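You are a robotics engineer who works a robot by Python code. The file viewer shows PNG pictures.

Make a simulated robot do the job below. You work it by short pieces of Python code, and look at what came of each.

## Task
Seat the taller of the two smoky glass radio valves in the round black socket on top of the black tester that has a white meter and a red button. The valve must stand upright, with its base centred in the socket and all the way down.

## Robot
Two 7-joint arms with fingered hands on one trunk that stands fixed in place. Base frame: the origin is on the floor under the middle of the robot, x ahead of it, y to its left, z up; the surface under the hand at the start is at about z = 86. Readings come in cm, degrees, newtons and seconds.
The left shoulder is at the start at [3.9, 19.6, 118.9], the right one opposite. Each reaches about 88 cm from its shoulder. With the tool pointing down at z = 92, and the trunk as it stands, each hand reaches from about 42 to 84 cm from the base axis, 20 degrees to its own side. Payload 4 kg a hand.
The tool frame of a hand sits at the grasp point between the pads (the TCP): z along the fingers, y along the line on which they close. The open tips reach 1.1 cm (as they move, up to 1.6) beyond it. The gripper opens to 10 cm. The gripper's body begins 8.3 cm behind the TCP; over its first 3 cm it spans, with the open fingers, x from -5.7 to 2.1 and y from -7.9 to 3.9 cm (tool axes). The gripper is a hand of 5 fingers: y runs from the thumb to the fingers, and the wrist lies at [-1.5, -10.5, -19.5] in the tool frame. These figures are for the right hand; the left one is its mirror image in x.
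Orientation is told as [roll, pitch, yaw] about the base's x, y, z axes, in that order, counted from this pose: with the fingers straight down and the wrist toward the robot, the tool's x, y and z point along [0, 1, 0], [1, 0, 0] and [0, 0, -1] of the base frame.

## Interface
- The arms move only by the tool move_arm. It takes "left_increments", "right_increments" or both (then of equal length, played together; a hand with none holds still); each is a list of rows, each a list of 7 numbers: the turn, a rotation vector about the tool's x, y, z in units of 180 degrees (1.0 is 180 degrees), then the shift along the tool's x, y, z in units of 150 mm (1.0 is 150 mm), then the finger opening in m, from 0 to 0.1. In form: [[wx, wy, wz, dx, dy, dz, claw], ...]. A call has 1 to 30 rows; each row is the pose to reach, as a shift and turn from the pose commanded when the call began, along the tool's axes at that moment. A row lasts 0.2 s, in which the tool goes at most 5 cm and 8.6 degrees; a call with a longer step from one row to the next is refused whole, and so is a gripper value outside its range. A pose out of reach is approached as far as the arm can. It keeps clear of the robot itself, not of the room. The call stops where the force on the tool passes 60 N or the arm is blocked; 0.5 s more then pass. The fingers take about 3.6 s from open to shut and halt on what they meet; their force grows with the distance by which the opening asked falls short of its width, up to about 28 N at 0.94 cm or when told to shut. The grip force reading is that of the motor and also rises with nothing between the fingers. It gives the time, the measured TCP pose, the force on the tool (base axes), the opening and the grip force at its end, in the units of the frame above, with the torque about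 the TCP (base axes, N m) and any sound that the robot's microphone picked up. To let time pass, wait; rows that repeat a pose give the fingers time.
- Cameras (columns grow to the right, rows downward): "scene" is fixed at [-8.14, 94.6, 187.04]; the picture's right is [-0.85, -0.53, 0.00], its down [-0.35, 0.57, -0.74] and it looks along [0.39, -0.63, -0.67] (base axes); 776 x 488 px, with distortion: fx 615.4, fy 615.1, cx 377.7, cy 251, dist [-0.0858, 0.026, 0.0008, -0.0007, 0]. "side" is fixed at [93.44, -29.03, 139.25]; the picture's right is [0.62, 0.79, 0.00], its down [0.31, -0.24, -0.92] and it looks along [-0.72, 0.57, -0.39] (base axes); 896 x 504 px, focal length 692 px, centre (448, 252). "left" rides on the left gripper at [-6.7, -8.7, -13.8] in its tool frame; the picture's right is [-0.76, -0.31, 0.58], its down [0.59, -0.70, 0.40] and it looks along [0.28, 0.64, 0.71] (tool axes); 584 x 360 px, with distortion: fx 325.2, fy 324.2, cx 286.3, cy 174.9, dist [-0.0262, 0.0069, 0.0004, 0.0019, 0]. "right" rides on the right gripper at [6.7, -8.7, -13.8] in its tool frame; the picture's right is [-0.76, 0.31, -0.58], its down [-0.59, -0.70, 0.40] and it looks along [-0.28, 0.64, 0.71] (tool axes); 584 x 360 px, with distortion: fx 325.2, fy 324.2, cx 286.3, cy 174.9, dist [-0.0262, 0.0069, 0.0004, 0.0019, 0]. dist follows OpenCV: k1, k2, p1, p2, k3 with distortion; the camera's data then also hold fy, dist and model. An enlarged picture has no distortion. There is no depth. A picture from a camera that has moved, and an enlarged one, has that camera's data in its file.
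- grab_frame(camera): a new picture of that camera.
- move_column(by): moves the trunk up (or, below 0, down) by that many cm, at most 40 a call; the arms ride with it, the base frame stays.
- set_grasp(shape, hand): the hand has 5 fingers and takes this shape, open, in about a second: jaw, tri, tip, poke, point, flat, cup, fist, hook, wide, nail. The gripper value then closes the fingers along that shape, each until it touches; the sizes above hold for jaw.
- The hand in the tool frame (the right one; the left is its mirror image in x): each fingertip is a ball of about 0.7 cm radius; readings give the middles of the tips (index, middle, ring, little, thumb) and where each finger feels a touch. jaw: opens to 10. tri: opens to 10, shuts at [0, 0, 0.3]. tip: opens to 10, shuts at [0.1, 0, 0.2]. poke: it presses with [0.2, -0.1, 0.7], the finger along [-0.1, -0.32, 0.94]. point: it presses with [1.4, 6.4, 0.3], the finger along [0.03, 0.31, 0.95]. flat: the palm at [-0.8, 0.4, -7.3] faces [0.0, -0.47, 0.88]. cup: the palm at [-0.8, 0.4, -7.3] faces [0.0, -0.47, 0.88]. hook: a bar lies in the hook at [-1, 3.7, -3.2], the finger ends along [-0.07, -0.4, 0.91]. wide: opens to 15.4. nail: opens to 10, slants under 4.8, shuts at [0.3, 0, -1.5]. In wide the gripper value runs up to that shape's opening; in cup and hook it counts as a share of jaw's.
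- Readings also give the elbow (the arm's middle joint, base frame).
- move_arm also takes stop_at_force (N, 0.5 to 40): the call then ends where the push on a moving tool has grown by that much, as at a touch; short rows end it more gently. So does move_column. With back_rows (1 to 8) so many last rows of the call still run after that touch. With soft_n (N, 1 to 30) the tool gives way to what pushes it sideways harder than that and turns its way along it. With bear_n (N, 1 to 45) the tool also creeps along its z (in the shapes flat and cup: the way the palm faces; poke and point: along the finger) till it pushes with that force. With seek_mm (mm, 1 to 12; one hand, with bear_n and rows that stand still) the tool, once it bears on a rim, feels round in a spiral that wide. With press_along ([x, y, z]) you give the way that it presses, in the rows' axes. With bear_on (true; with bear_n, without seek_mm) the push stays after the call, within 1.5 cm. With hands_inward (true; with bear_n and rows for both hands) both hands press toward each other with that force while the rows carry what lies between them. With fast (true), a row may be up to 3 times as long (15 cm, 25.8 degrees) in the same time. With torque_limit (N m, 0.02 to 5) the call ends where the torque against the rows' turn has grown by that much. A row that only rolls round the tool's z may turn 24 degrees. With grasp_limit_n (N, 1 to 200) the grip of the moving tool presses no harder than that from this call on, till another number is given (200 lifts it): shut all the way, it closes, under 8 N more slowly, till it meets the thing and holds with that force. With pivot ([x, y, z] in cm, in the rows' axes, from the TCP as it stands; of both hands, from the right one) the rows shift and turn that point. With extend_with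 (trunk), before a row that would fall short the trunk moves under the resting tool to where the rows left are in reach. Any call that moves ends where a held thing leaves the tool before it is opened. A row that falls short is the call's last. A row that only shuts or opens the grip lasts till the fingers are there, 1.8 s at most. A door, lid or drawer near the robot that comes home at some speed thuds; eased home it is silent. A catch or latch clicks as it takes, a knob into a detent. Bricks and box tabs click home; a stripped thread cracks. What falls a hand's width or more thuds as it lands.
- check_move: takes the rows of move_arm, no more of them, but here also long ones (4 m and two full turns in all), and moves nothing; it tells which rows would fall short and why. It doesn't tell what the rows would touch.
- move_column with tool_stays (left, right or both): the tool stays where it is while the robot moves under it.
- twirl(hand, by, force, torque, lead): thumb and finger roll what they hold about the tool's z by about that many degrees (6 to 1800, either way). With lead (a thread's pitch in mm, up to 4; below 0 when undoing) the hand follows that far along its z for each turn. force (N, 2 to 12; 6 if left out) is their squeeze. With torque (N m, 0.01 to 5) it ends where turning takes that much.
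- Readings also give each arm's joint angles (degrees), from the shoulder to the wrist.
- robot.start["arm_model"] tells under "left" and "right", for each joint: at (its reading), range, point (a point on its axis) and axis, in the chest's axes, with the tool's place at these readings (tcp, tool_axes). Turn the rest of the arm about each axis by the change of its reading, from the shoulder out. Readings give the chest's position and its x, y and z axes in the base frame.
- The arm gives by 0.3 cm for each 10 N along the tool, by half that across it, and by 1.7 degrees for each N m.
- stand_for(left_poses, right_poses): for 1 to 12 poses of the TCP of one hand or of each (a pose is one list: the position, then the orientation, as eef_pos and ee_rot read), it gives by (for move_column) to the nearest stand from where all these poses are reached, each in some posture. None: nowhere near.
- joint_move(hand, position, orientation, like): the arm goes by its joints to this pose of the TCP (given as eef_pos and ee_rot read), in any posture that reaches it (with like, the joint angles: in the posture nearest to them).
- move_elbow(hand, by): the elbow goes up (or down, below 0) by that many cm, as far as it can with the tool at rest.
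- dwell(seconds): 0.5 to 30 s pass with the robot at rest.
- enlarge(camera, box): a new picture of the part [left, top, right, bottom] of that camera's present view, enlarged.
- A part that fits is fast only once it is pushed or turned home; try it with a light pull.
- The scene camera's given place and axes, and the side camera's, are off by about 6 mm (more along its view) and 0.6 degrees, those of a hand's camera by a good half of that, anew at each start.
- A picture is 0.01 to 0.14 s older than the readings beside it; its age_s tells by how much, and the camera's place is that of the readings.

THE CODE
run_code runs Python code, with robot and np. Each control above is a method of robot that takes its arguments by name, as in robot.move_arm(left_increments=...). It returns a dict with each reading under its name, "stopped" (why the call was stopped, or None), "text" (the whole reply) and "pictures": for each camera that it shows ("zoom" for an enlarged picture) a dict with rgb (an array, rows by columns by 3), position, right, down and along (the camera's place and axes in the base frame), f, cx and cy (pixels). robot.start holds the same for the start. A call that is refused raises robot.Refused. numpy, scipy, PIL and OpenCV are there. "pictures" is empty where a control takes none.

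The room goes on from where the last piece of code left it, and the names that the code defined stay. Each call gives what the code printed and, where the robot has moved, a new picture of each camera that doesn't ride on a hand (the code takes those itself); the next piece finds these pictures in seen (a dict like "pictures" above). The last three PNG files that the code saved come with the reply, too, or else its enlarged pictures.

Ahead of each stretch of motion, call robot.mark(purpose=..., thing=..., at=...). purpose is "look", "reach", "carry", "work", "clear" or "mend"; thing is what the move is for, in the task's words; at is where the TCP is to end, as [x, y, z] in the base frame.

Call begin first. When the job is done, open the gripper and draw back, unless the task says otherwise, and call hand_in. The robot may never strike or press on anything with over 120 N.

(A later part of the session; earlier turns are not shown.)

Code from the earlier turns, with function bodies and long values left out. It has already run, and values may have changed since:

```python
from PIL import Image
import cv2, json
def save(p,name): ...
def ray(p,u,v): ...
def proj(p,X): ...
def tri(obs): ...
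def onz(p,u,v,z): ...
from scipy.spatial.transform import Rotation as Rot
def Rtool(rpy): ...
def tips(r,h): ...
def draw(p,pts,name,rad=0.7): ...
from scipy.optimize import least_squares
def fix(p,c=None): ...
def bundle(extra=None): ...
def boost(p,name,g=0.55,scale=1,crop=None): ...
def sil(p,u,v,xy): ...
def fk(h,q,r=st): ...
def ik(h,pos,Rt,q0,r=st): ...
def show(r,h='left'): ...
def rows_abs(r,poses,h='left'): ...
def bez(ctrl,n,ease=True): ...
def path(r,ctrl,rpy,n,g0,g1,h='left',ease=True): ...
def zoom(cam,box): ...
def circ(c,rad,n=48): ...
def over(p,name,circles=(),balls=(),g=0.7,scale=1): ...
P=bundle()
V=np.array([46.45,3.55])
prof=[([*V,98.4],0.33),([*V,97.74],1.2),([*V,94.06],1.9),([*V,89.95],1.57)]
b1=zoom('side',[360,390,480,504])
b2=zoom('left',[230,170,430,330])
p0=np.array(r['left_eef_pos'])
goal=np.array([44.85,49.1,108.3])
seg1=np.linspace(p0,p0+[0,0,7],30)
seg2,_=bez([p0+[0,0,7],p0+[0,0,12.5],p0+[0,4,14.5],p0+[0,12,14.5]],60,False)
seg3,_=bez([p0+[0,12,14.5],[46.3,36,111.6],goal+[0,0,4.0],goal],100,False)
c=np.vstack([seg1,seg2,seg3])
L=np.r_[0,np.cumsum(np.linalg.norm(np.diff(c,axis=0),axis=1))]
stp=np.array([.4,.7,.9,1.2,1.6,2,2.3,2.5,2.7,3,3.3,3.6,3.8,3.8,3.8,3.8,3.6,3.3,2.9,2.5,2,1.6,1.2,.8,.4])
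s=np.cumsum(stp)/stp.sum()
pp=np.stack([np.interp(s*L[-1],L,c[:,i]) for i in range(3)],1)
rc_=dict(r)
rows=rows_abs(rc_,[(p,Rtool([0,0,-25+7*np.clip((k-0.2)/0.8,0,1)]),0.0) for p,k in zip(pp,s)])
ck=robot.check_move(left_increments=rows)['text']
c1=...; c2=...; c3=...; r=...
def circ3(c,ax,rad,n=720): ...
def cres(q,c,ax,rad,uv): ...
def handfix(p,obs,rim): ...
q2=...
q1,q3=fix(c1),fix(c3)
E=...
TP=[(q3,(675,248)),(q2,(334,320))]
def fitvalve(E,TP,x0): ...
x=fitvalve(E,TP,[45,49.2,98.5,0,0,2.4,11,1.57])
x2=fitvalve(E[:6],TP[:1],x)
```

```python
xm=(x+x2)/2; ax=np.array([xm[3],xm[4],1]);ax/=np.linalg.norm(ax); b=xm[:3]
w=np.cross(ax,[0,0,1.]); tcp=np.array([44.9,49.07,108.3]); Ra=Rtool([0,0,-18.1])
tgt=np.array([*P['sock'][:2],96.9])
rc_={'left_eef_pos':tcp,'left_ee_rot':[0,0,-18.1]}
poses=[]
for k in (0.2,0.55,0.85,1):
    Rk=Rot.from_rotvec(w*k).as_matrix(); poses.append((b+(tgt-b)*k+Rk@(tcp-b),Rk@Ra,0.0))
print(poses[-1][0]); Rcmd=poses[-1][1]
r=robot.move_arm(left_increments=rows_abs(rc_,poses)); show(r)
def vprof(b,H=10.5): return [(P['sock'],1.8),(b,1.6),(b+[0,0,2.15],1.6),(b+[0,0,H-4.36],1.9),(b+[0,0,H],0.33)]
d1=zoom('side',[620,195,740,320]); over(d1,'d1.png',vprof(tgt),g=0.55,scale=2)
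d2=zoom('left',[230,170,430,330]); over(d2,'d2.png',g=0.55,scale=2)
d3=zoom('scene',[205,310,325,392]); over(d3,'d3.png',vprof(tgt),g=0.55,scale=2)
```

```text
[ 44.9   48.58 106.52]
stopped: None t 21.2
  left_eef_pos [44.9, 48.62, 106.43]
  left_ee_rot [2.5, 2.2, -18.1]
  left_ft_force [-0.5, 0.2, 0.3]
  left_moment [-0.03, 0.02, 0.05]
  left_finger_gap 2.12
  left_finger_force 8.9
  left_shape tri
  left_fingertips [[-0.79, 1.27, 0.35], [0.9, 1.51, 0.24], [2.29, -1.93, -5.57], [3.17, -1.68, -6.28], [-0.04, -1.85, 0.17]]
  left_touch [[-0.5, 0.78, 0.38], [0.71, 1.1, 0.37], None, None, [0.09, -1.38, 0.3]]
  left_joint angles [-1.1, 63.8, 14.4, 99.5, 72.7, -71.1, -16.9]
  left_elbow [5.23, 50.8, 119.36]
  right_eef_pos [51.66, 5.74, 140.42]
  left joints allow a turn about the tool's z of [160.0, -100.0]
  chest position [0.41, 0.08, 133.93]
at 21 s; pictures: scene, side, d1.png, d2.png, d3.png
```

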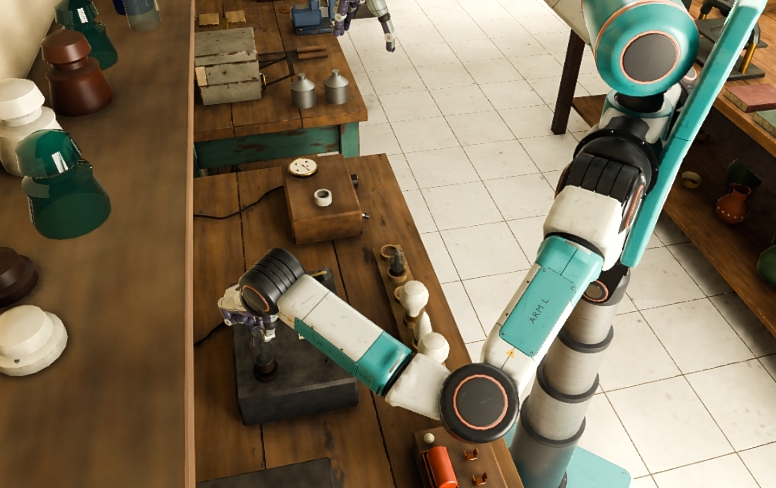

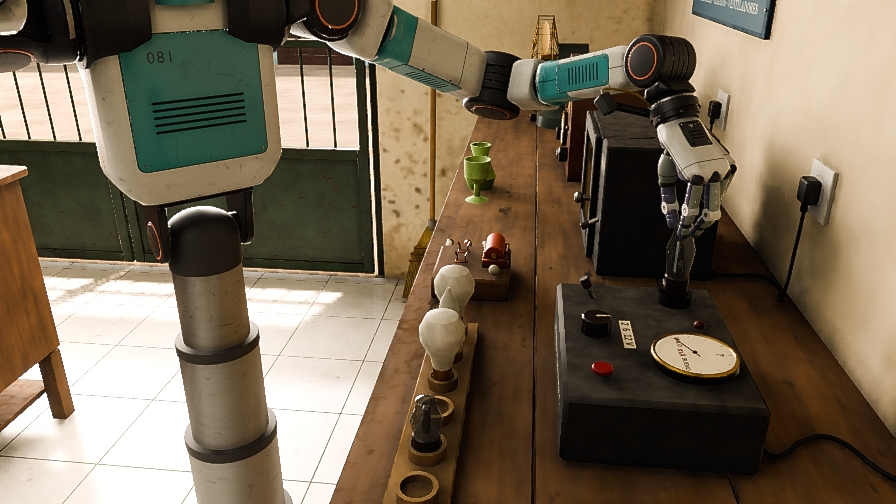

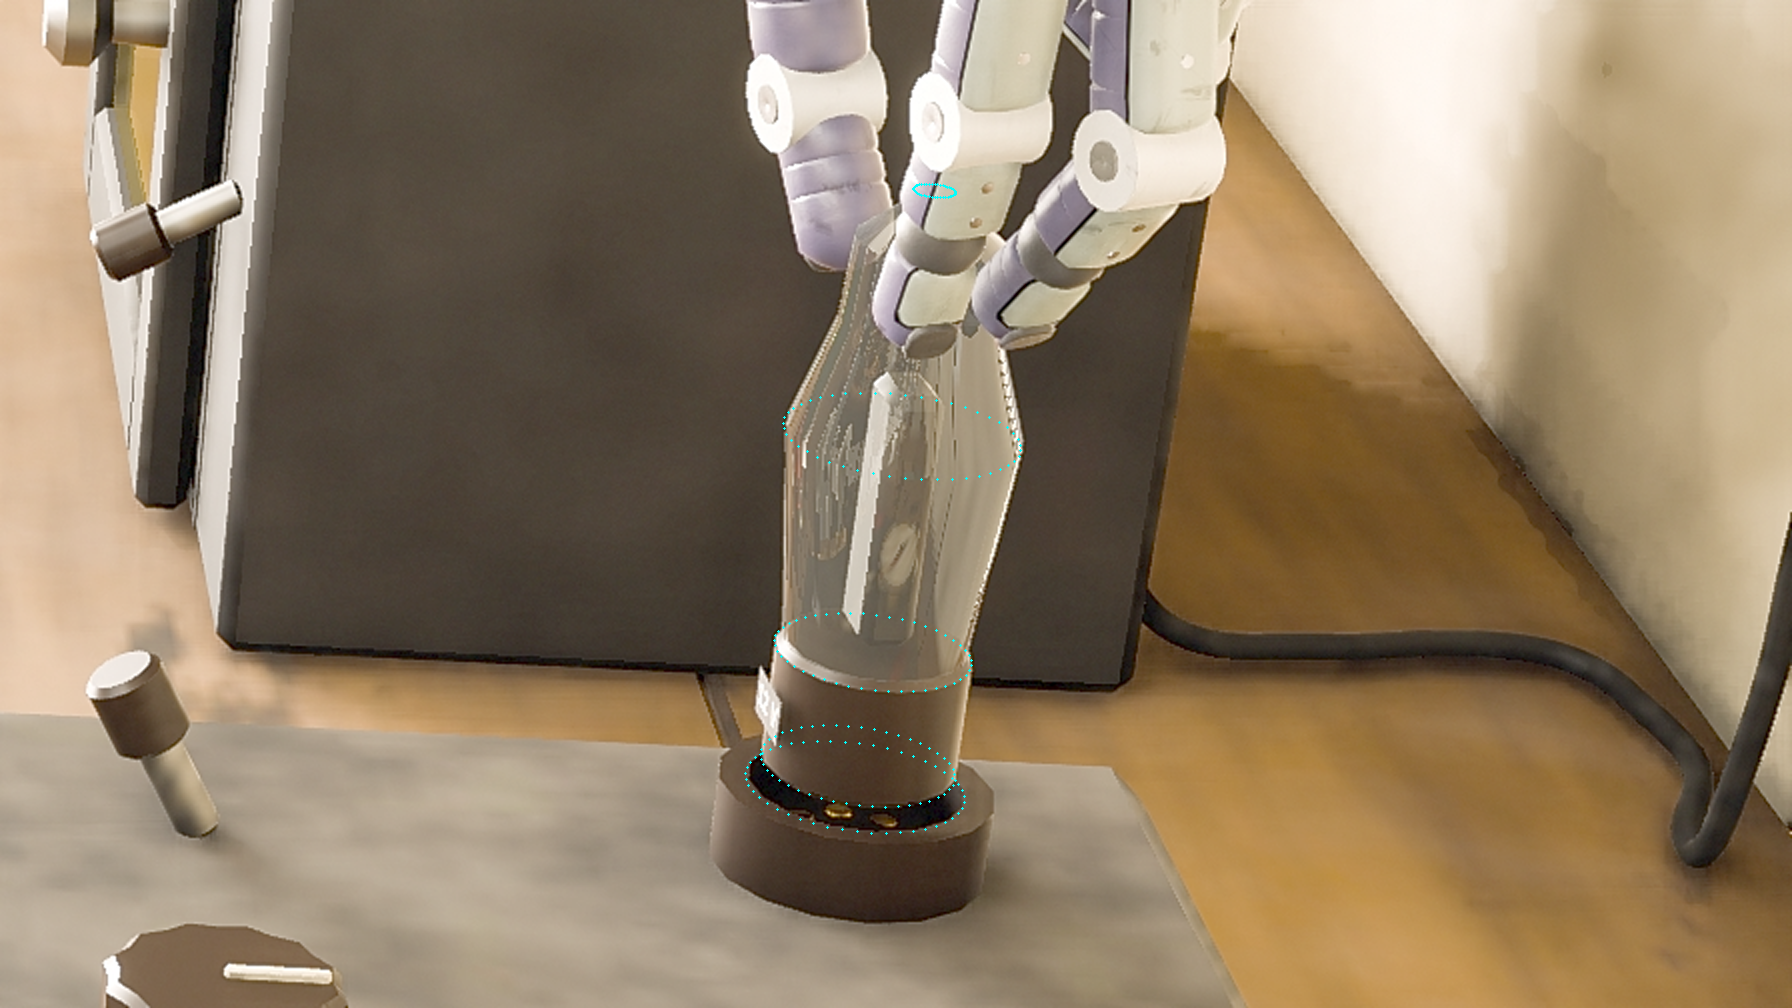

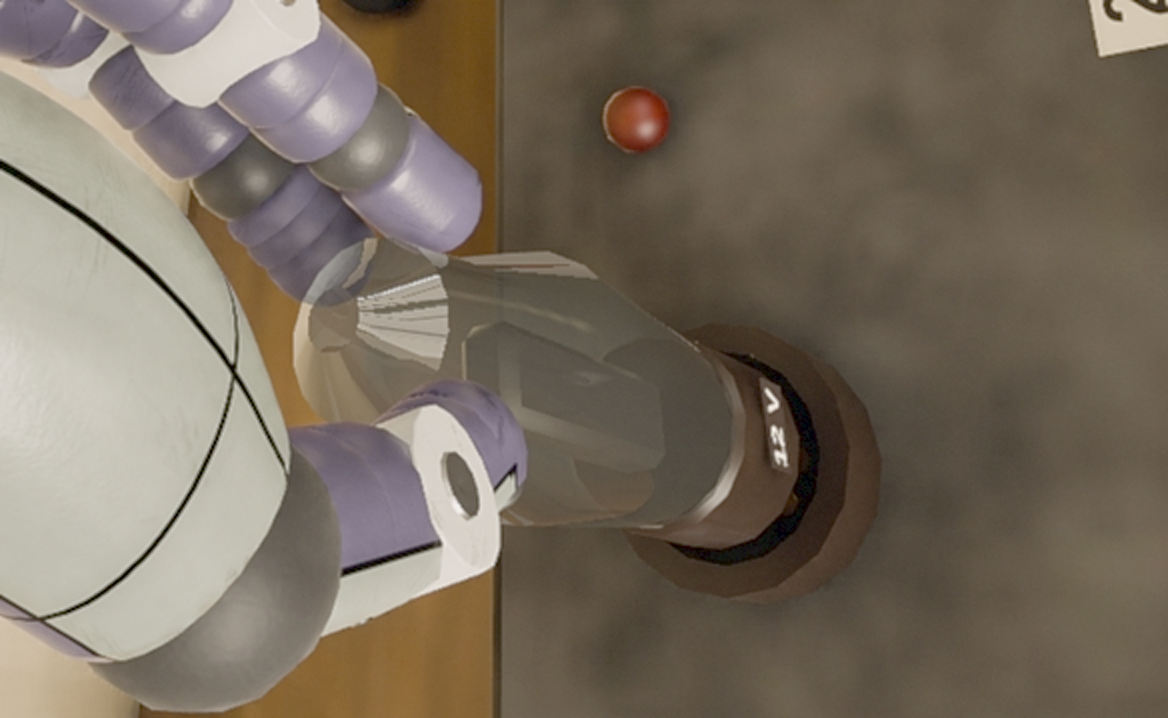

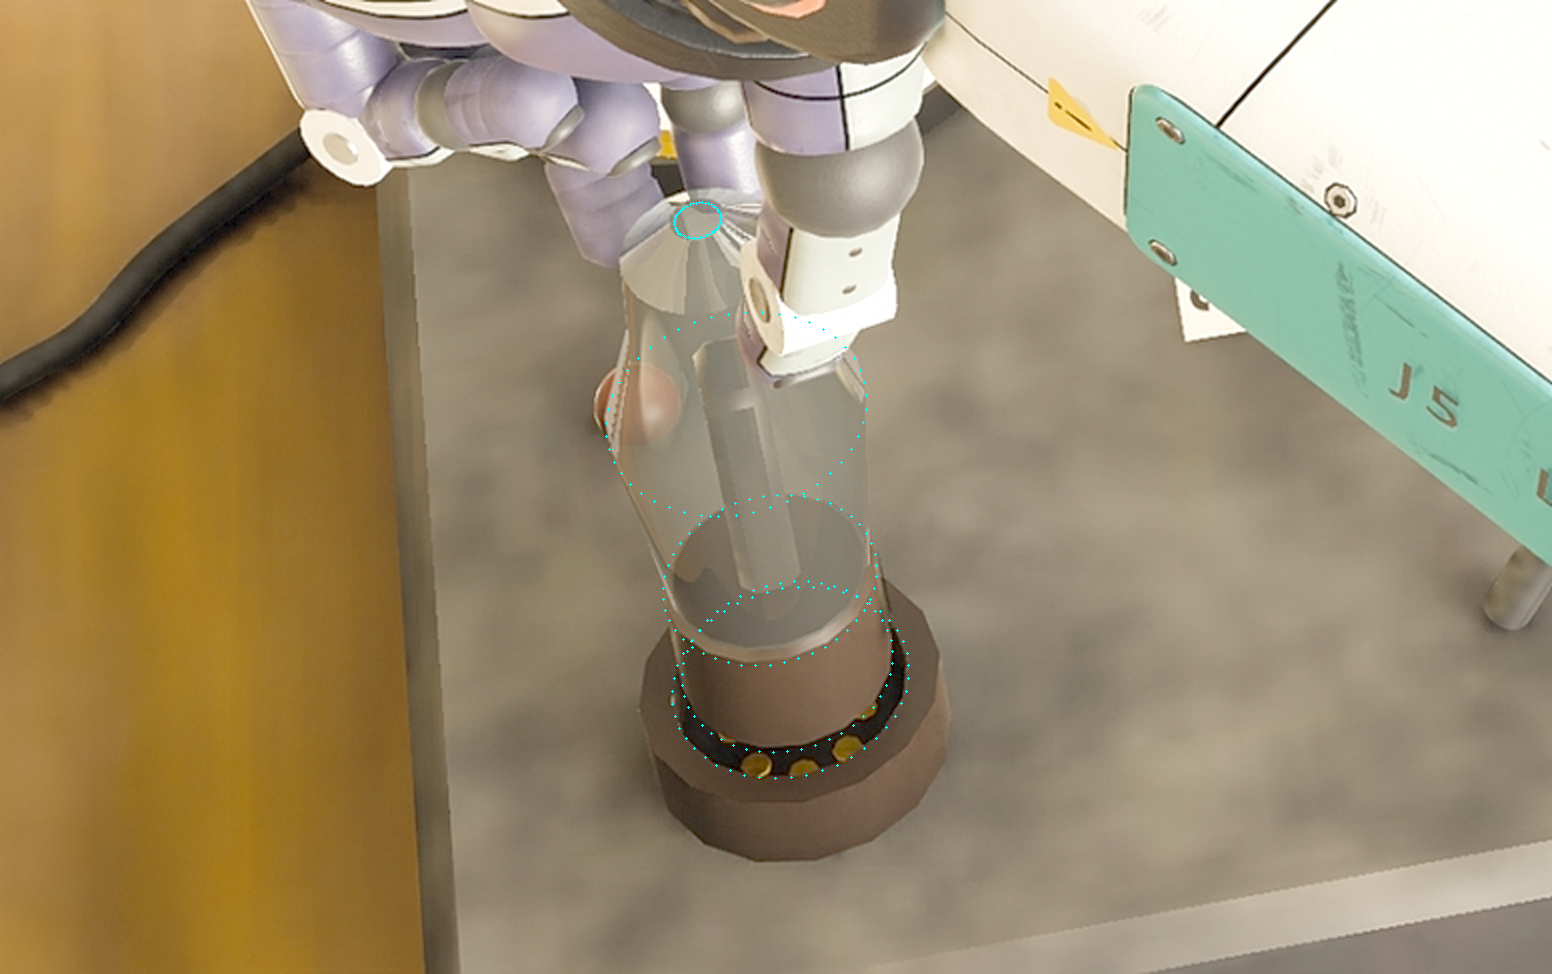

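```python
rows=[[0,0,0,*[float(v) for v in Rcmd.T@np.array([-0.04,0.02,-d])/15],0.0] for d in (0.25,0.55,0.85,1.1,1.3,1.42,1.52,1.62,1.72,1.82,1.92)]
r=robot.move_arm(left_increments=rows,stop_at_force=4); show(r); print(r['text'][:300])
seat=np.array([*P['sock'][:2],95.5])
e1=zoom('side',[620,195,740,320]); over(e1,'e1.png',vprof(seat),g=0.55,scale=2)
e2=zoom('left',[230,170,430,330]); over(e2,'e2.png',g=0.55,scale=2)
e3=zoom('scene',[205,310,325,392]); over(e3,'e3.png',vprof(seat),g=0.55,scale=2)
```

```text
stopped: stopped in row 4 (left hand): the force on the tool changed by as much as was asked; the commanded pose now lies on the row's line, as far along as the tool got t 22.4
  left_eef_pos [44.86, 48.6, 106.08]
  left_ee_rot [2.5, 2.2, -18.1]
  left_ft_force [-0.1, -0.2, 0.8]
  left_moment [0.01, 0.0, -0.02]
  left_finger_gap 2.0
  left_finger_force 8.8
  left_shape tri
  left_fingertips [[-0.79, 1.27, 0.35], [0.9, 1.51, 0.24], [2.26, -1.9, -5.45], [3.17, -1.68, -6.28], [-0.12, -1.88, 0.28]]
  left_touch [[-0.44, 0.91, 0.39], [0.68, 1.14, 0.41], None, None, [-0.06, -1.34, 0.38]]
  left_joint angles [-1.3, 63.5, 14.3, 99.3, 72.6, -70.8, -17.1]
  left_elbow [4.87, 50.62, 119.17]
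  right_eef_pos [51.63, 5.66, 140.27]
  left joints allow a turn about the tool's z of [160.0, -100.0]
  chest position [0.41, 0.06, 133.93]
  stopped in row 4 (left hand) the force on the tool changed by as much as was asked; the commanded pose now lies on the row's line, as far along as the tool got
t: 22.4
left_eef_pos: [44.86, 48.6, 106.08]
left_ee_rot: [2.5, 2.2, -18.1]
left_ft_force: [-0.1, -0.2, 0.8]
left_moment: [0.01, 0.0, -0.02]
left_finger_gap: 2.0
left_finger_force: 8.8
left_shape: tri
left_fingertips: [[-0.79, 1.27, 0.35], [0.9, 1.51, 0.24], [2.26, -1.9, -5.45], [3.17, -1.68, -6.28],
at 22 s; pictures: scene, side, e1.png, e2.png, e3.png
```

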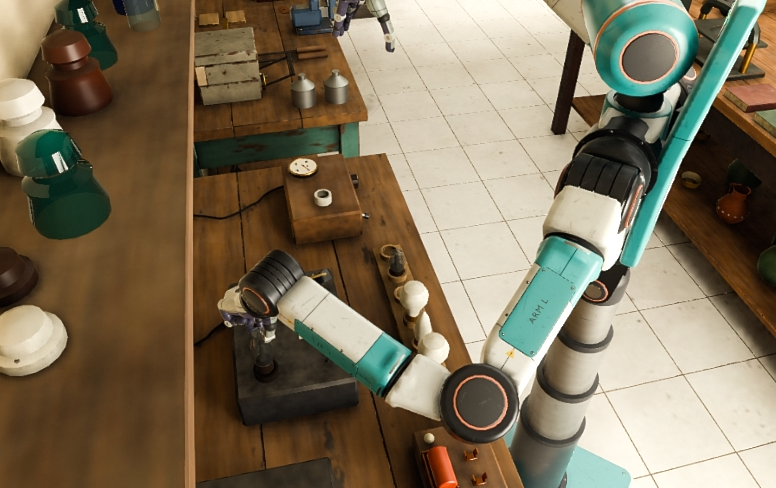

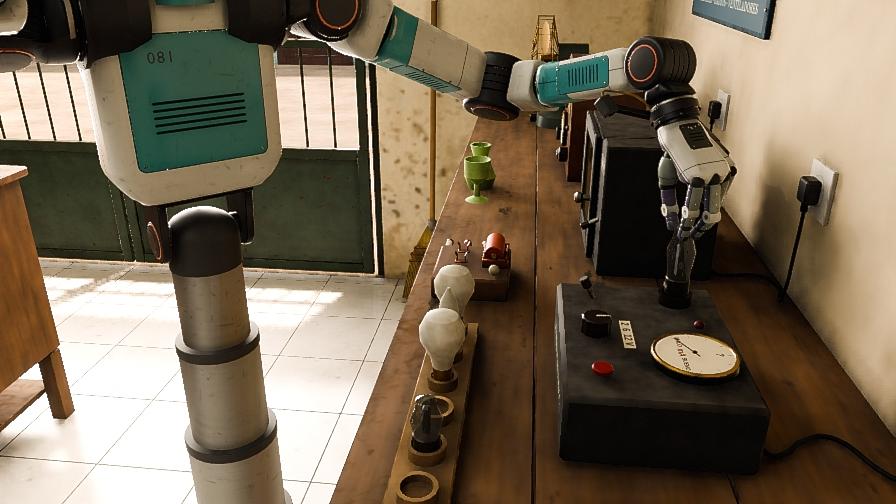

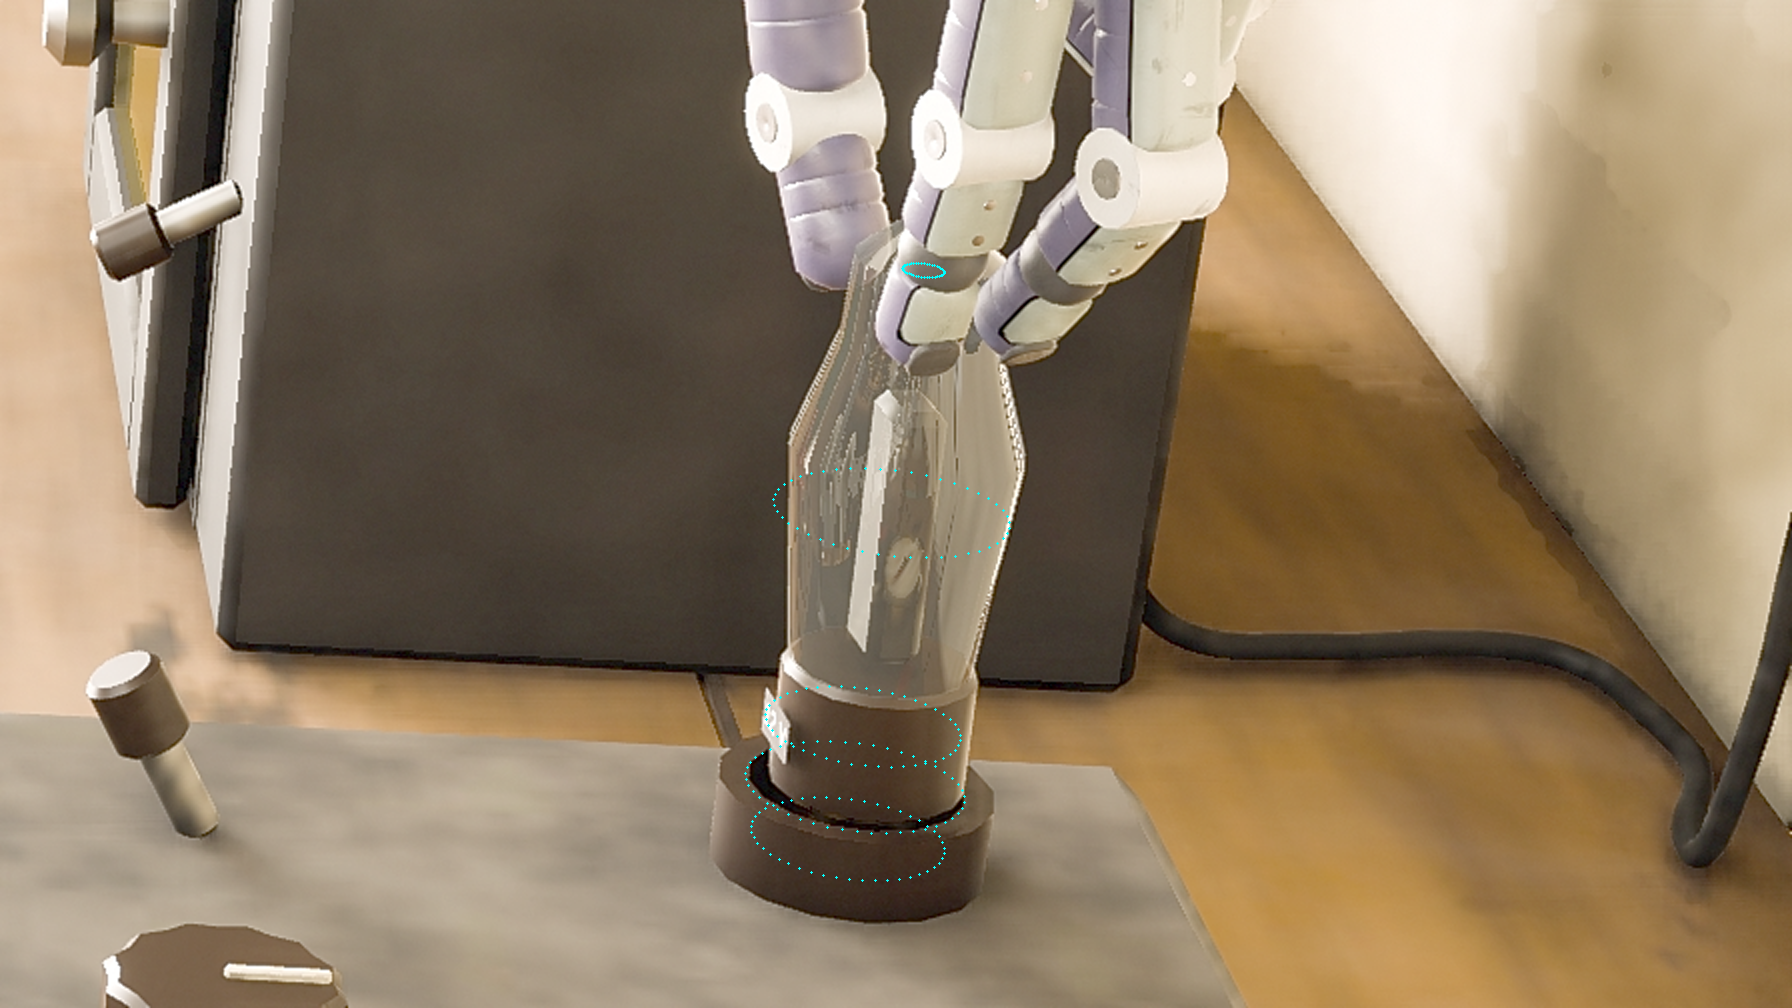

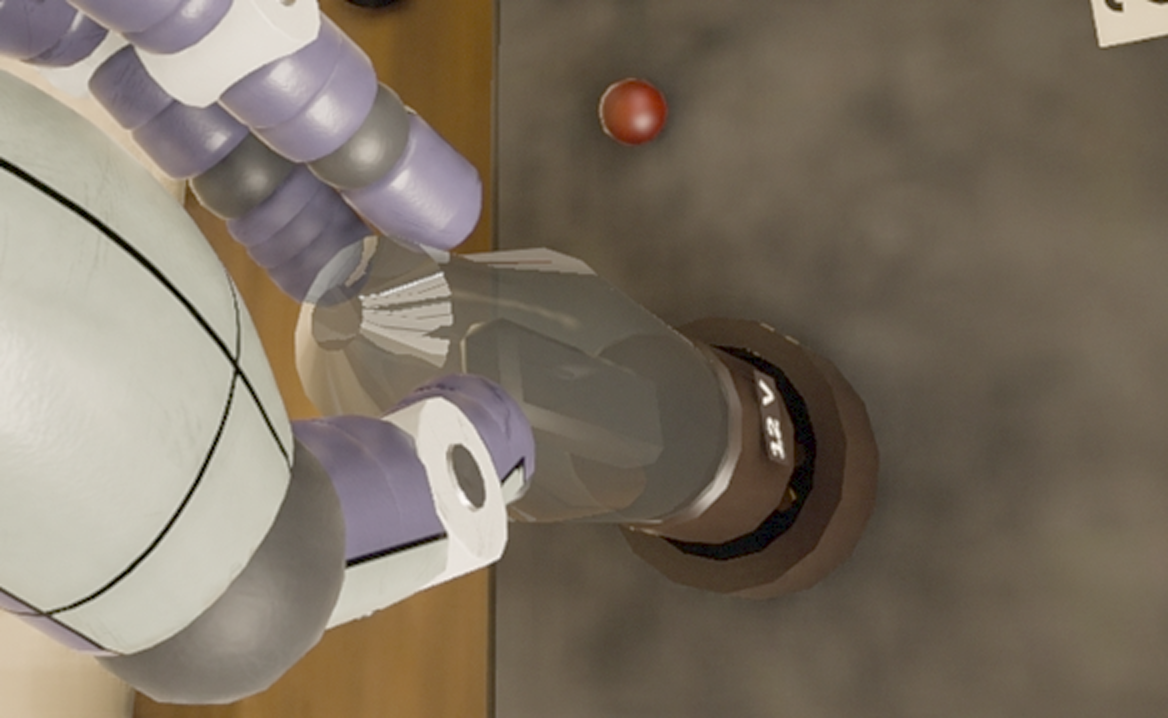

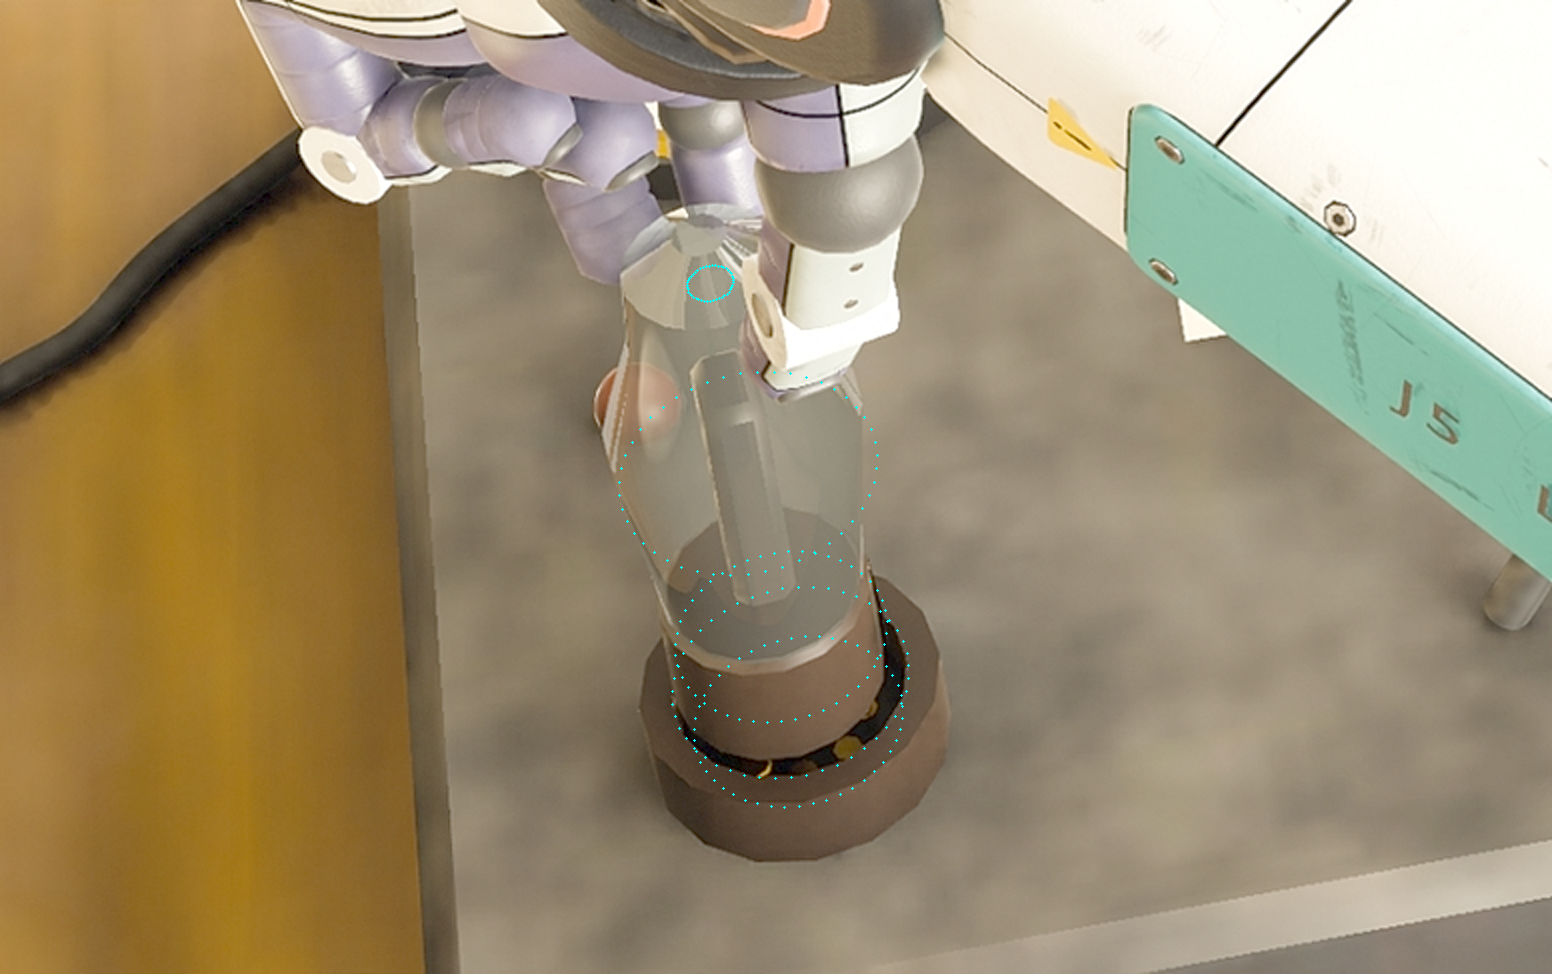

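```python
f1=zoom('side',[645,265,705,310]); f3=zoom('scene',[240,345,290,385])
print(f1['f'],f3['f'])
def crop_over(p,name,c,half,circles=(),scale=4,g=0.5,q=None):
    q=q or fix(p); u0,v0=(proj(q,c)[0]-half).astype(int); u0=max(u0,0);v0=max(v0,0)
    im=((np.asarray(p['rgb'])/255.)**g*255).astype(np.uint8)[v0:v0+2*half,u0:u0+2*half]
    im=cv2.resize(im,None,fx=scale,fy=scale,interpolation=cv2.INTER_CUBIC)
    qq=dict(q);qq['f']=q['f']*scale;qq['cx']=(q['cx']-u0)*scale;qq['cy']=(q['cy']-v0)*scale
    for cc,rad in circles:
        for u,v in proj(qq,circ(cc,rad)): cv2.circle(im,(int(round(u)),int(round(v))),1,(0,255,255),-1)
    Image.fromarray(im).save(name); return qq
g1=crop_over(f1,'f1.png',P['sock']+[0,0,.5],140,scale=3)
g3=crop_over(f3,'f3.png',P['sock']+[0,0,.5],115,scale=4)
f2=zoom('left',[335,225,435,320]); g2=crop_over(f2,'f2.png',P['sock'],160,scale=3)
```

```text
7754.5 7371.8
at 22 s; pictures: f1.png, f3.png, f2.png
```

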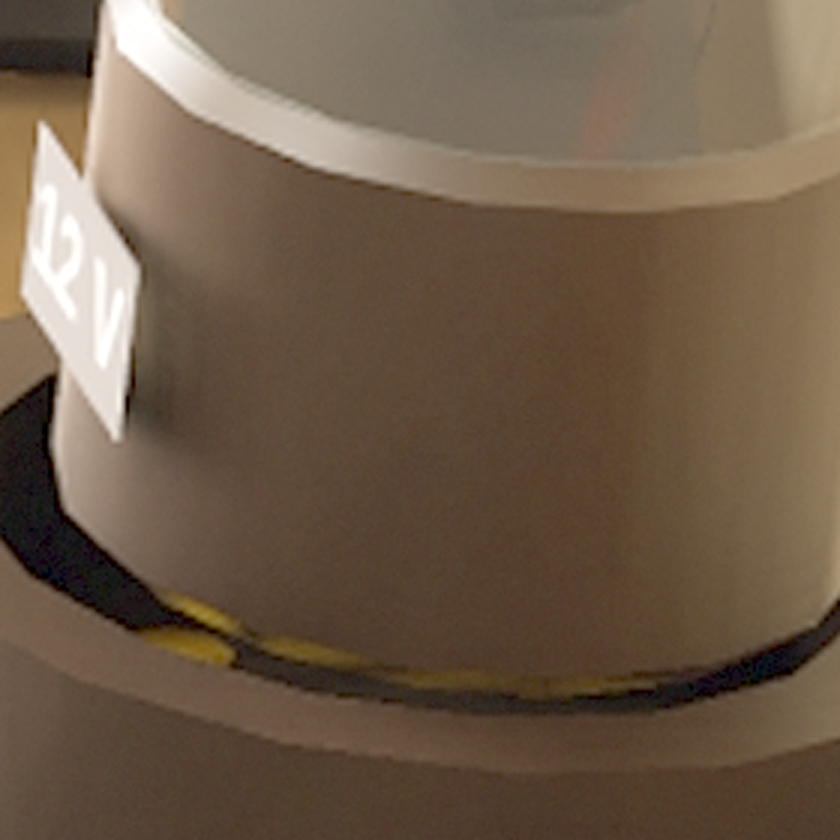

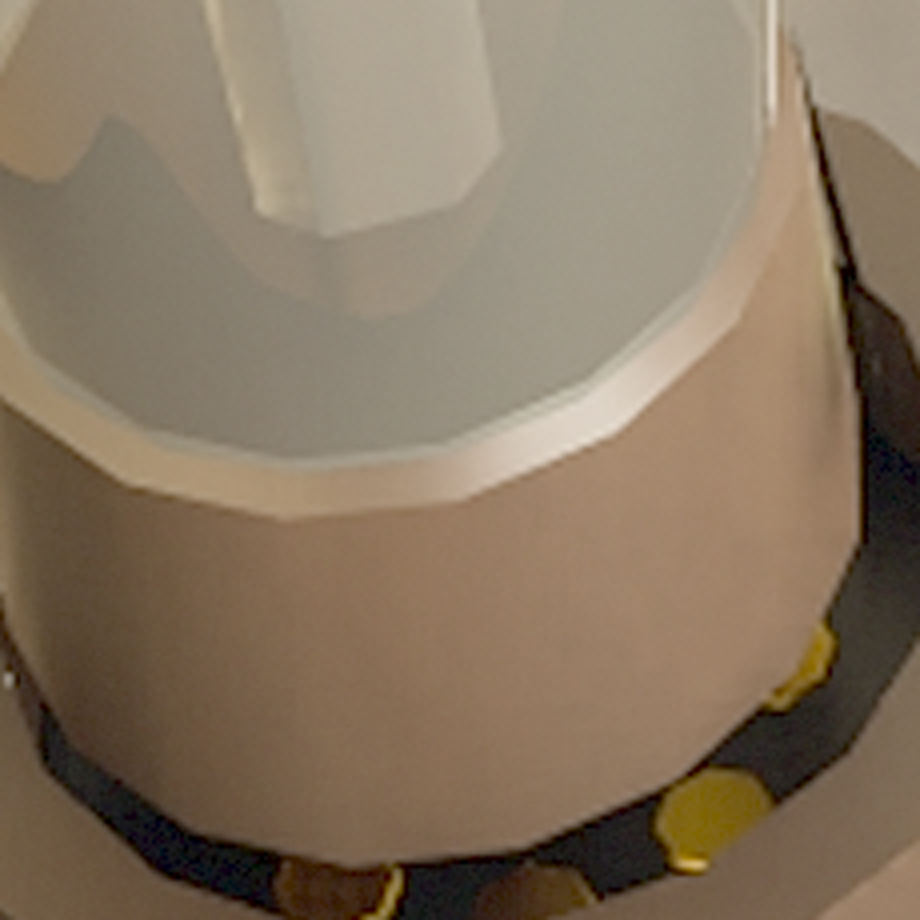

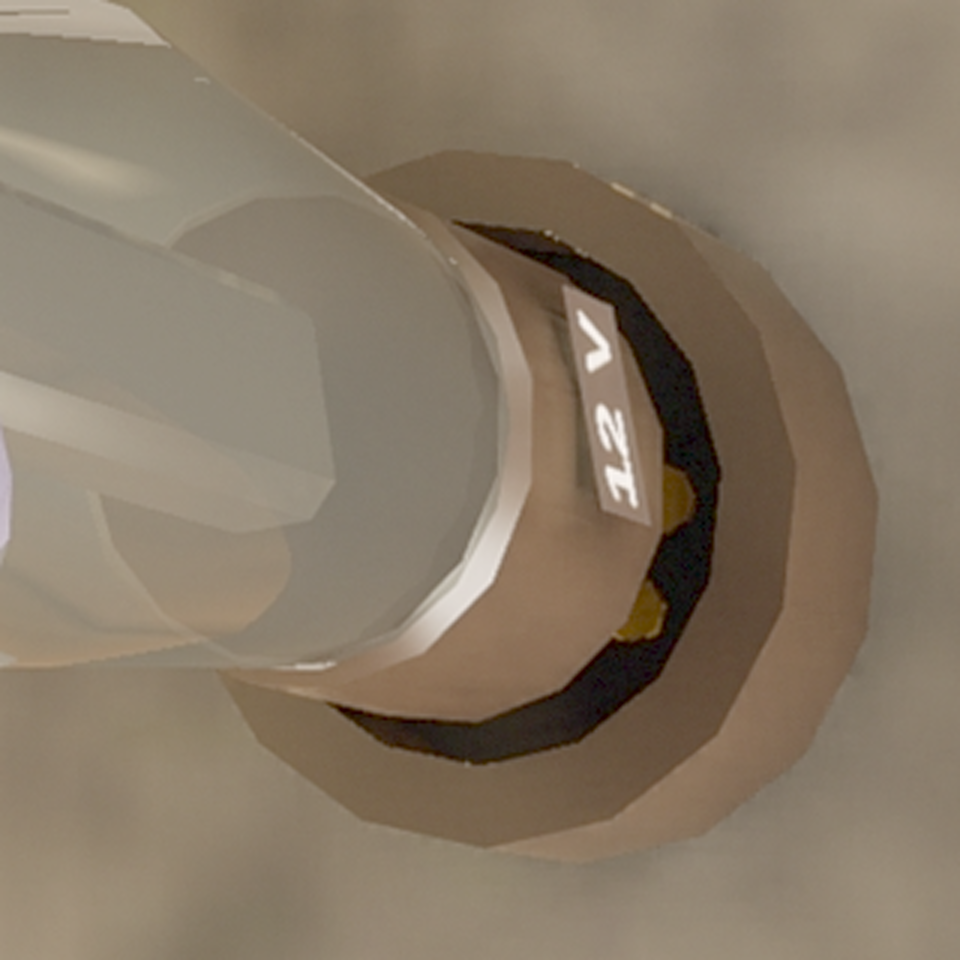

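```python
UP=np.array([0,0,1.])
def fitcirc(views,rad,x0,fixz=None,freer=False):
    def f(x):
        c=x[:3].copy()
        out=[cres(q,c,UP,x[3],np.array(uv,float)) for q,l in views for uv in l]
        out.append((x[3]-rad)*(0.01 if freer else 10))
        if fixz is not None: out.append(10*(x[2]-fixz))
        return np.array(out)
    s=least_squares(f,np.r_[x0,rad]); return s.x,round(float(np.sqrt(np.mean(s.fun**2))),3)
bs=[(g1,[(50,445),(66,513),(150,590),(280,645),(480,680),(680,678),(810,632)])]
bc=[(g3,[(70,752),(185,832),(350,865),(530,850),(690,775),(810,660),(862,535)])]
bh=[(g2,[(663,435),(660,540),(625,628),(560,692),(475,722),(390,718)])]
ts=[(g1,[(112,45),(195,115),(325,172),(480,205),(640,213),(780,200)])]
tc=[(g3,[(130,485),(290,520),(465,498),(620,432),(740,318)])]
th=[(g2,[(500,290),(533,380),(530,487),(495,580),(425,648),(335,680)])]
rs=[(g1,[(35,575),(140,632),(290,685),(460,712),(640,710),(790,672)])]
rcn=[(g3,[(45,770),(155,872),(850,748),(905,330)])]
rh=[(g2,[(550,233),(630,283),(692,365),(720,470),(708,582),(660,680),(578,742),(478,765),(385,745)])]
rho=[(g2,[(455,150),(575,163),(680,225),(758,325),(795,460),(782,605),(718,735),(612,820),(485,847),(360,820),(258,742)])]
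print('rim side',fitcirc(rs,1.8,P['sock'],96.5)); print('rim scene',fitcirc(rcn,1.8,P['sock'],96.5))
print('rim hand',fitcirc(rh,1.8,P['sock'],96.5,True),fitcirc(rho,2.3,P['sock'],96.5,True))
B=fitcirc(bs+bc,1.6,P['sock'],None,True); print('bottom edge',B); T=fitcirc(ts+tc,1.6,P['sock']+[0,0,2],None,True); print('top edge',T)
print('hand bottom',fitcirc(bh,1.6,P['sock'],B[0][2]),'hand top',fitcirc(th,1.6,P['sock'],T[0][2]))
```

```text
rim side (array([44.65, 49.27, 96.5 ,  1.8 ]), 0.005)
rim scene (array([44.74, 49.11, 96.5 ,  1.8 ]), 0.007)
rim hand (array([44.76, 49.22, 96.5 ,  1.79]), 0.006) (array([44.76, 49.22, 96.5 ,  2.3 ]), 0.008)
bottom edge (array([44.84, 49.18, 96.64,  1.6 ]), 0.01)
top edge (array([44.83, 49.15, 98.75,  1.6 ]), 0.004)
hand bottom (array([44.88, 49.27, 96.64,  1.6 ]), 0.006) hand top (array([44.9 , 49.21, 98.75,  1.6 ]), 0.012)
at 22 s; pictures: none, as the robot has not moved
```

```python
def wrows(ds,g=0.0): return [[0,0,0,*[float(v) for v in Rcmd.T@np.array(d)/15],g] for d in ds]
r=robot.move_arm(left_increments=wrows([(-0.04,-0.02,0.1),(-0.13,-0.055,0.08)])); show(r)
def look(tag,zb_=None):
    f1=zoom('side',[645,265,705,310]); f3=zoom('scene',[240,345,290,385]); f2=zoom('left',[335,225,435,320])
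    g1=crop_over(f1,tag+'1.png',P['sock']+[0,0,.7],210,scale=2)
    g3=crop_over(f3,tag+'3.png',P['sock']+[0,0,.5],165,scale=3)
    g2=crop_over(f2,tag+'2.png',P['sock'],160,scale=3)
    return g1,g2,g3
g1,g2,g3=look('g')
```

```text
stopped: None t 23.4
  left_eef_pos [44.81, 48.69, 106.22]
  left_ee_rot [2.5, 2.3, -18.1]
  left_ft_force [-1.1, 0.1, -0.1]
  left_moment [-0.01, -0.02, 0.02]
  left_finger_gap 2.12
  left_finger_force 8.7
  left_shape tri
  left_fingertips [[-0.87, 1.18, 0.27], [0.9, 1.51, 0.24], [2.26, -1.9, -5.45], [3.17, -1.68, -6.28], [-0.12, -1.92, 0.22]]
  left_touch [[-0.46, 0.86, 0.33], [0.68, 1.07, 0.39], None, None, [-0.04, -1.29, 0.37]]
  left_joint angles [-2.1, 63.5, 15.1, 99.8, 72.6, -70.9, -17.0]
  left_elbow [4.3, 50.96, 119.18]
  right_eef_pos [51.67, 5.69, 140.27]
  left joints allow a turn about the tool's z of [160.0, -100.0]
  chest position [0.44, 0.08, 133.93]
at 23 s; pictures: scene, side, g1.png, g3.png, g2.png
```

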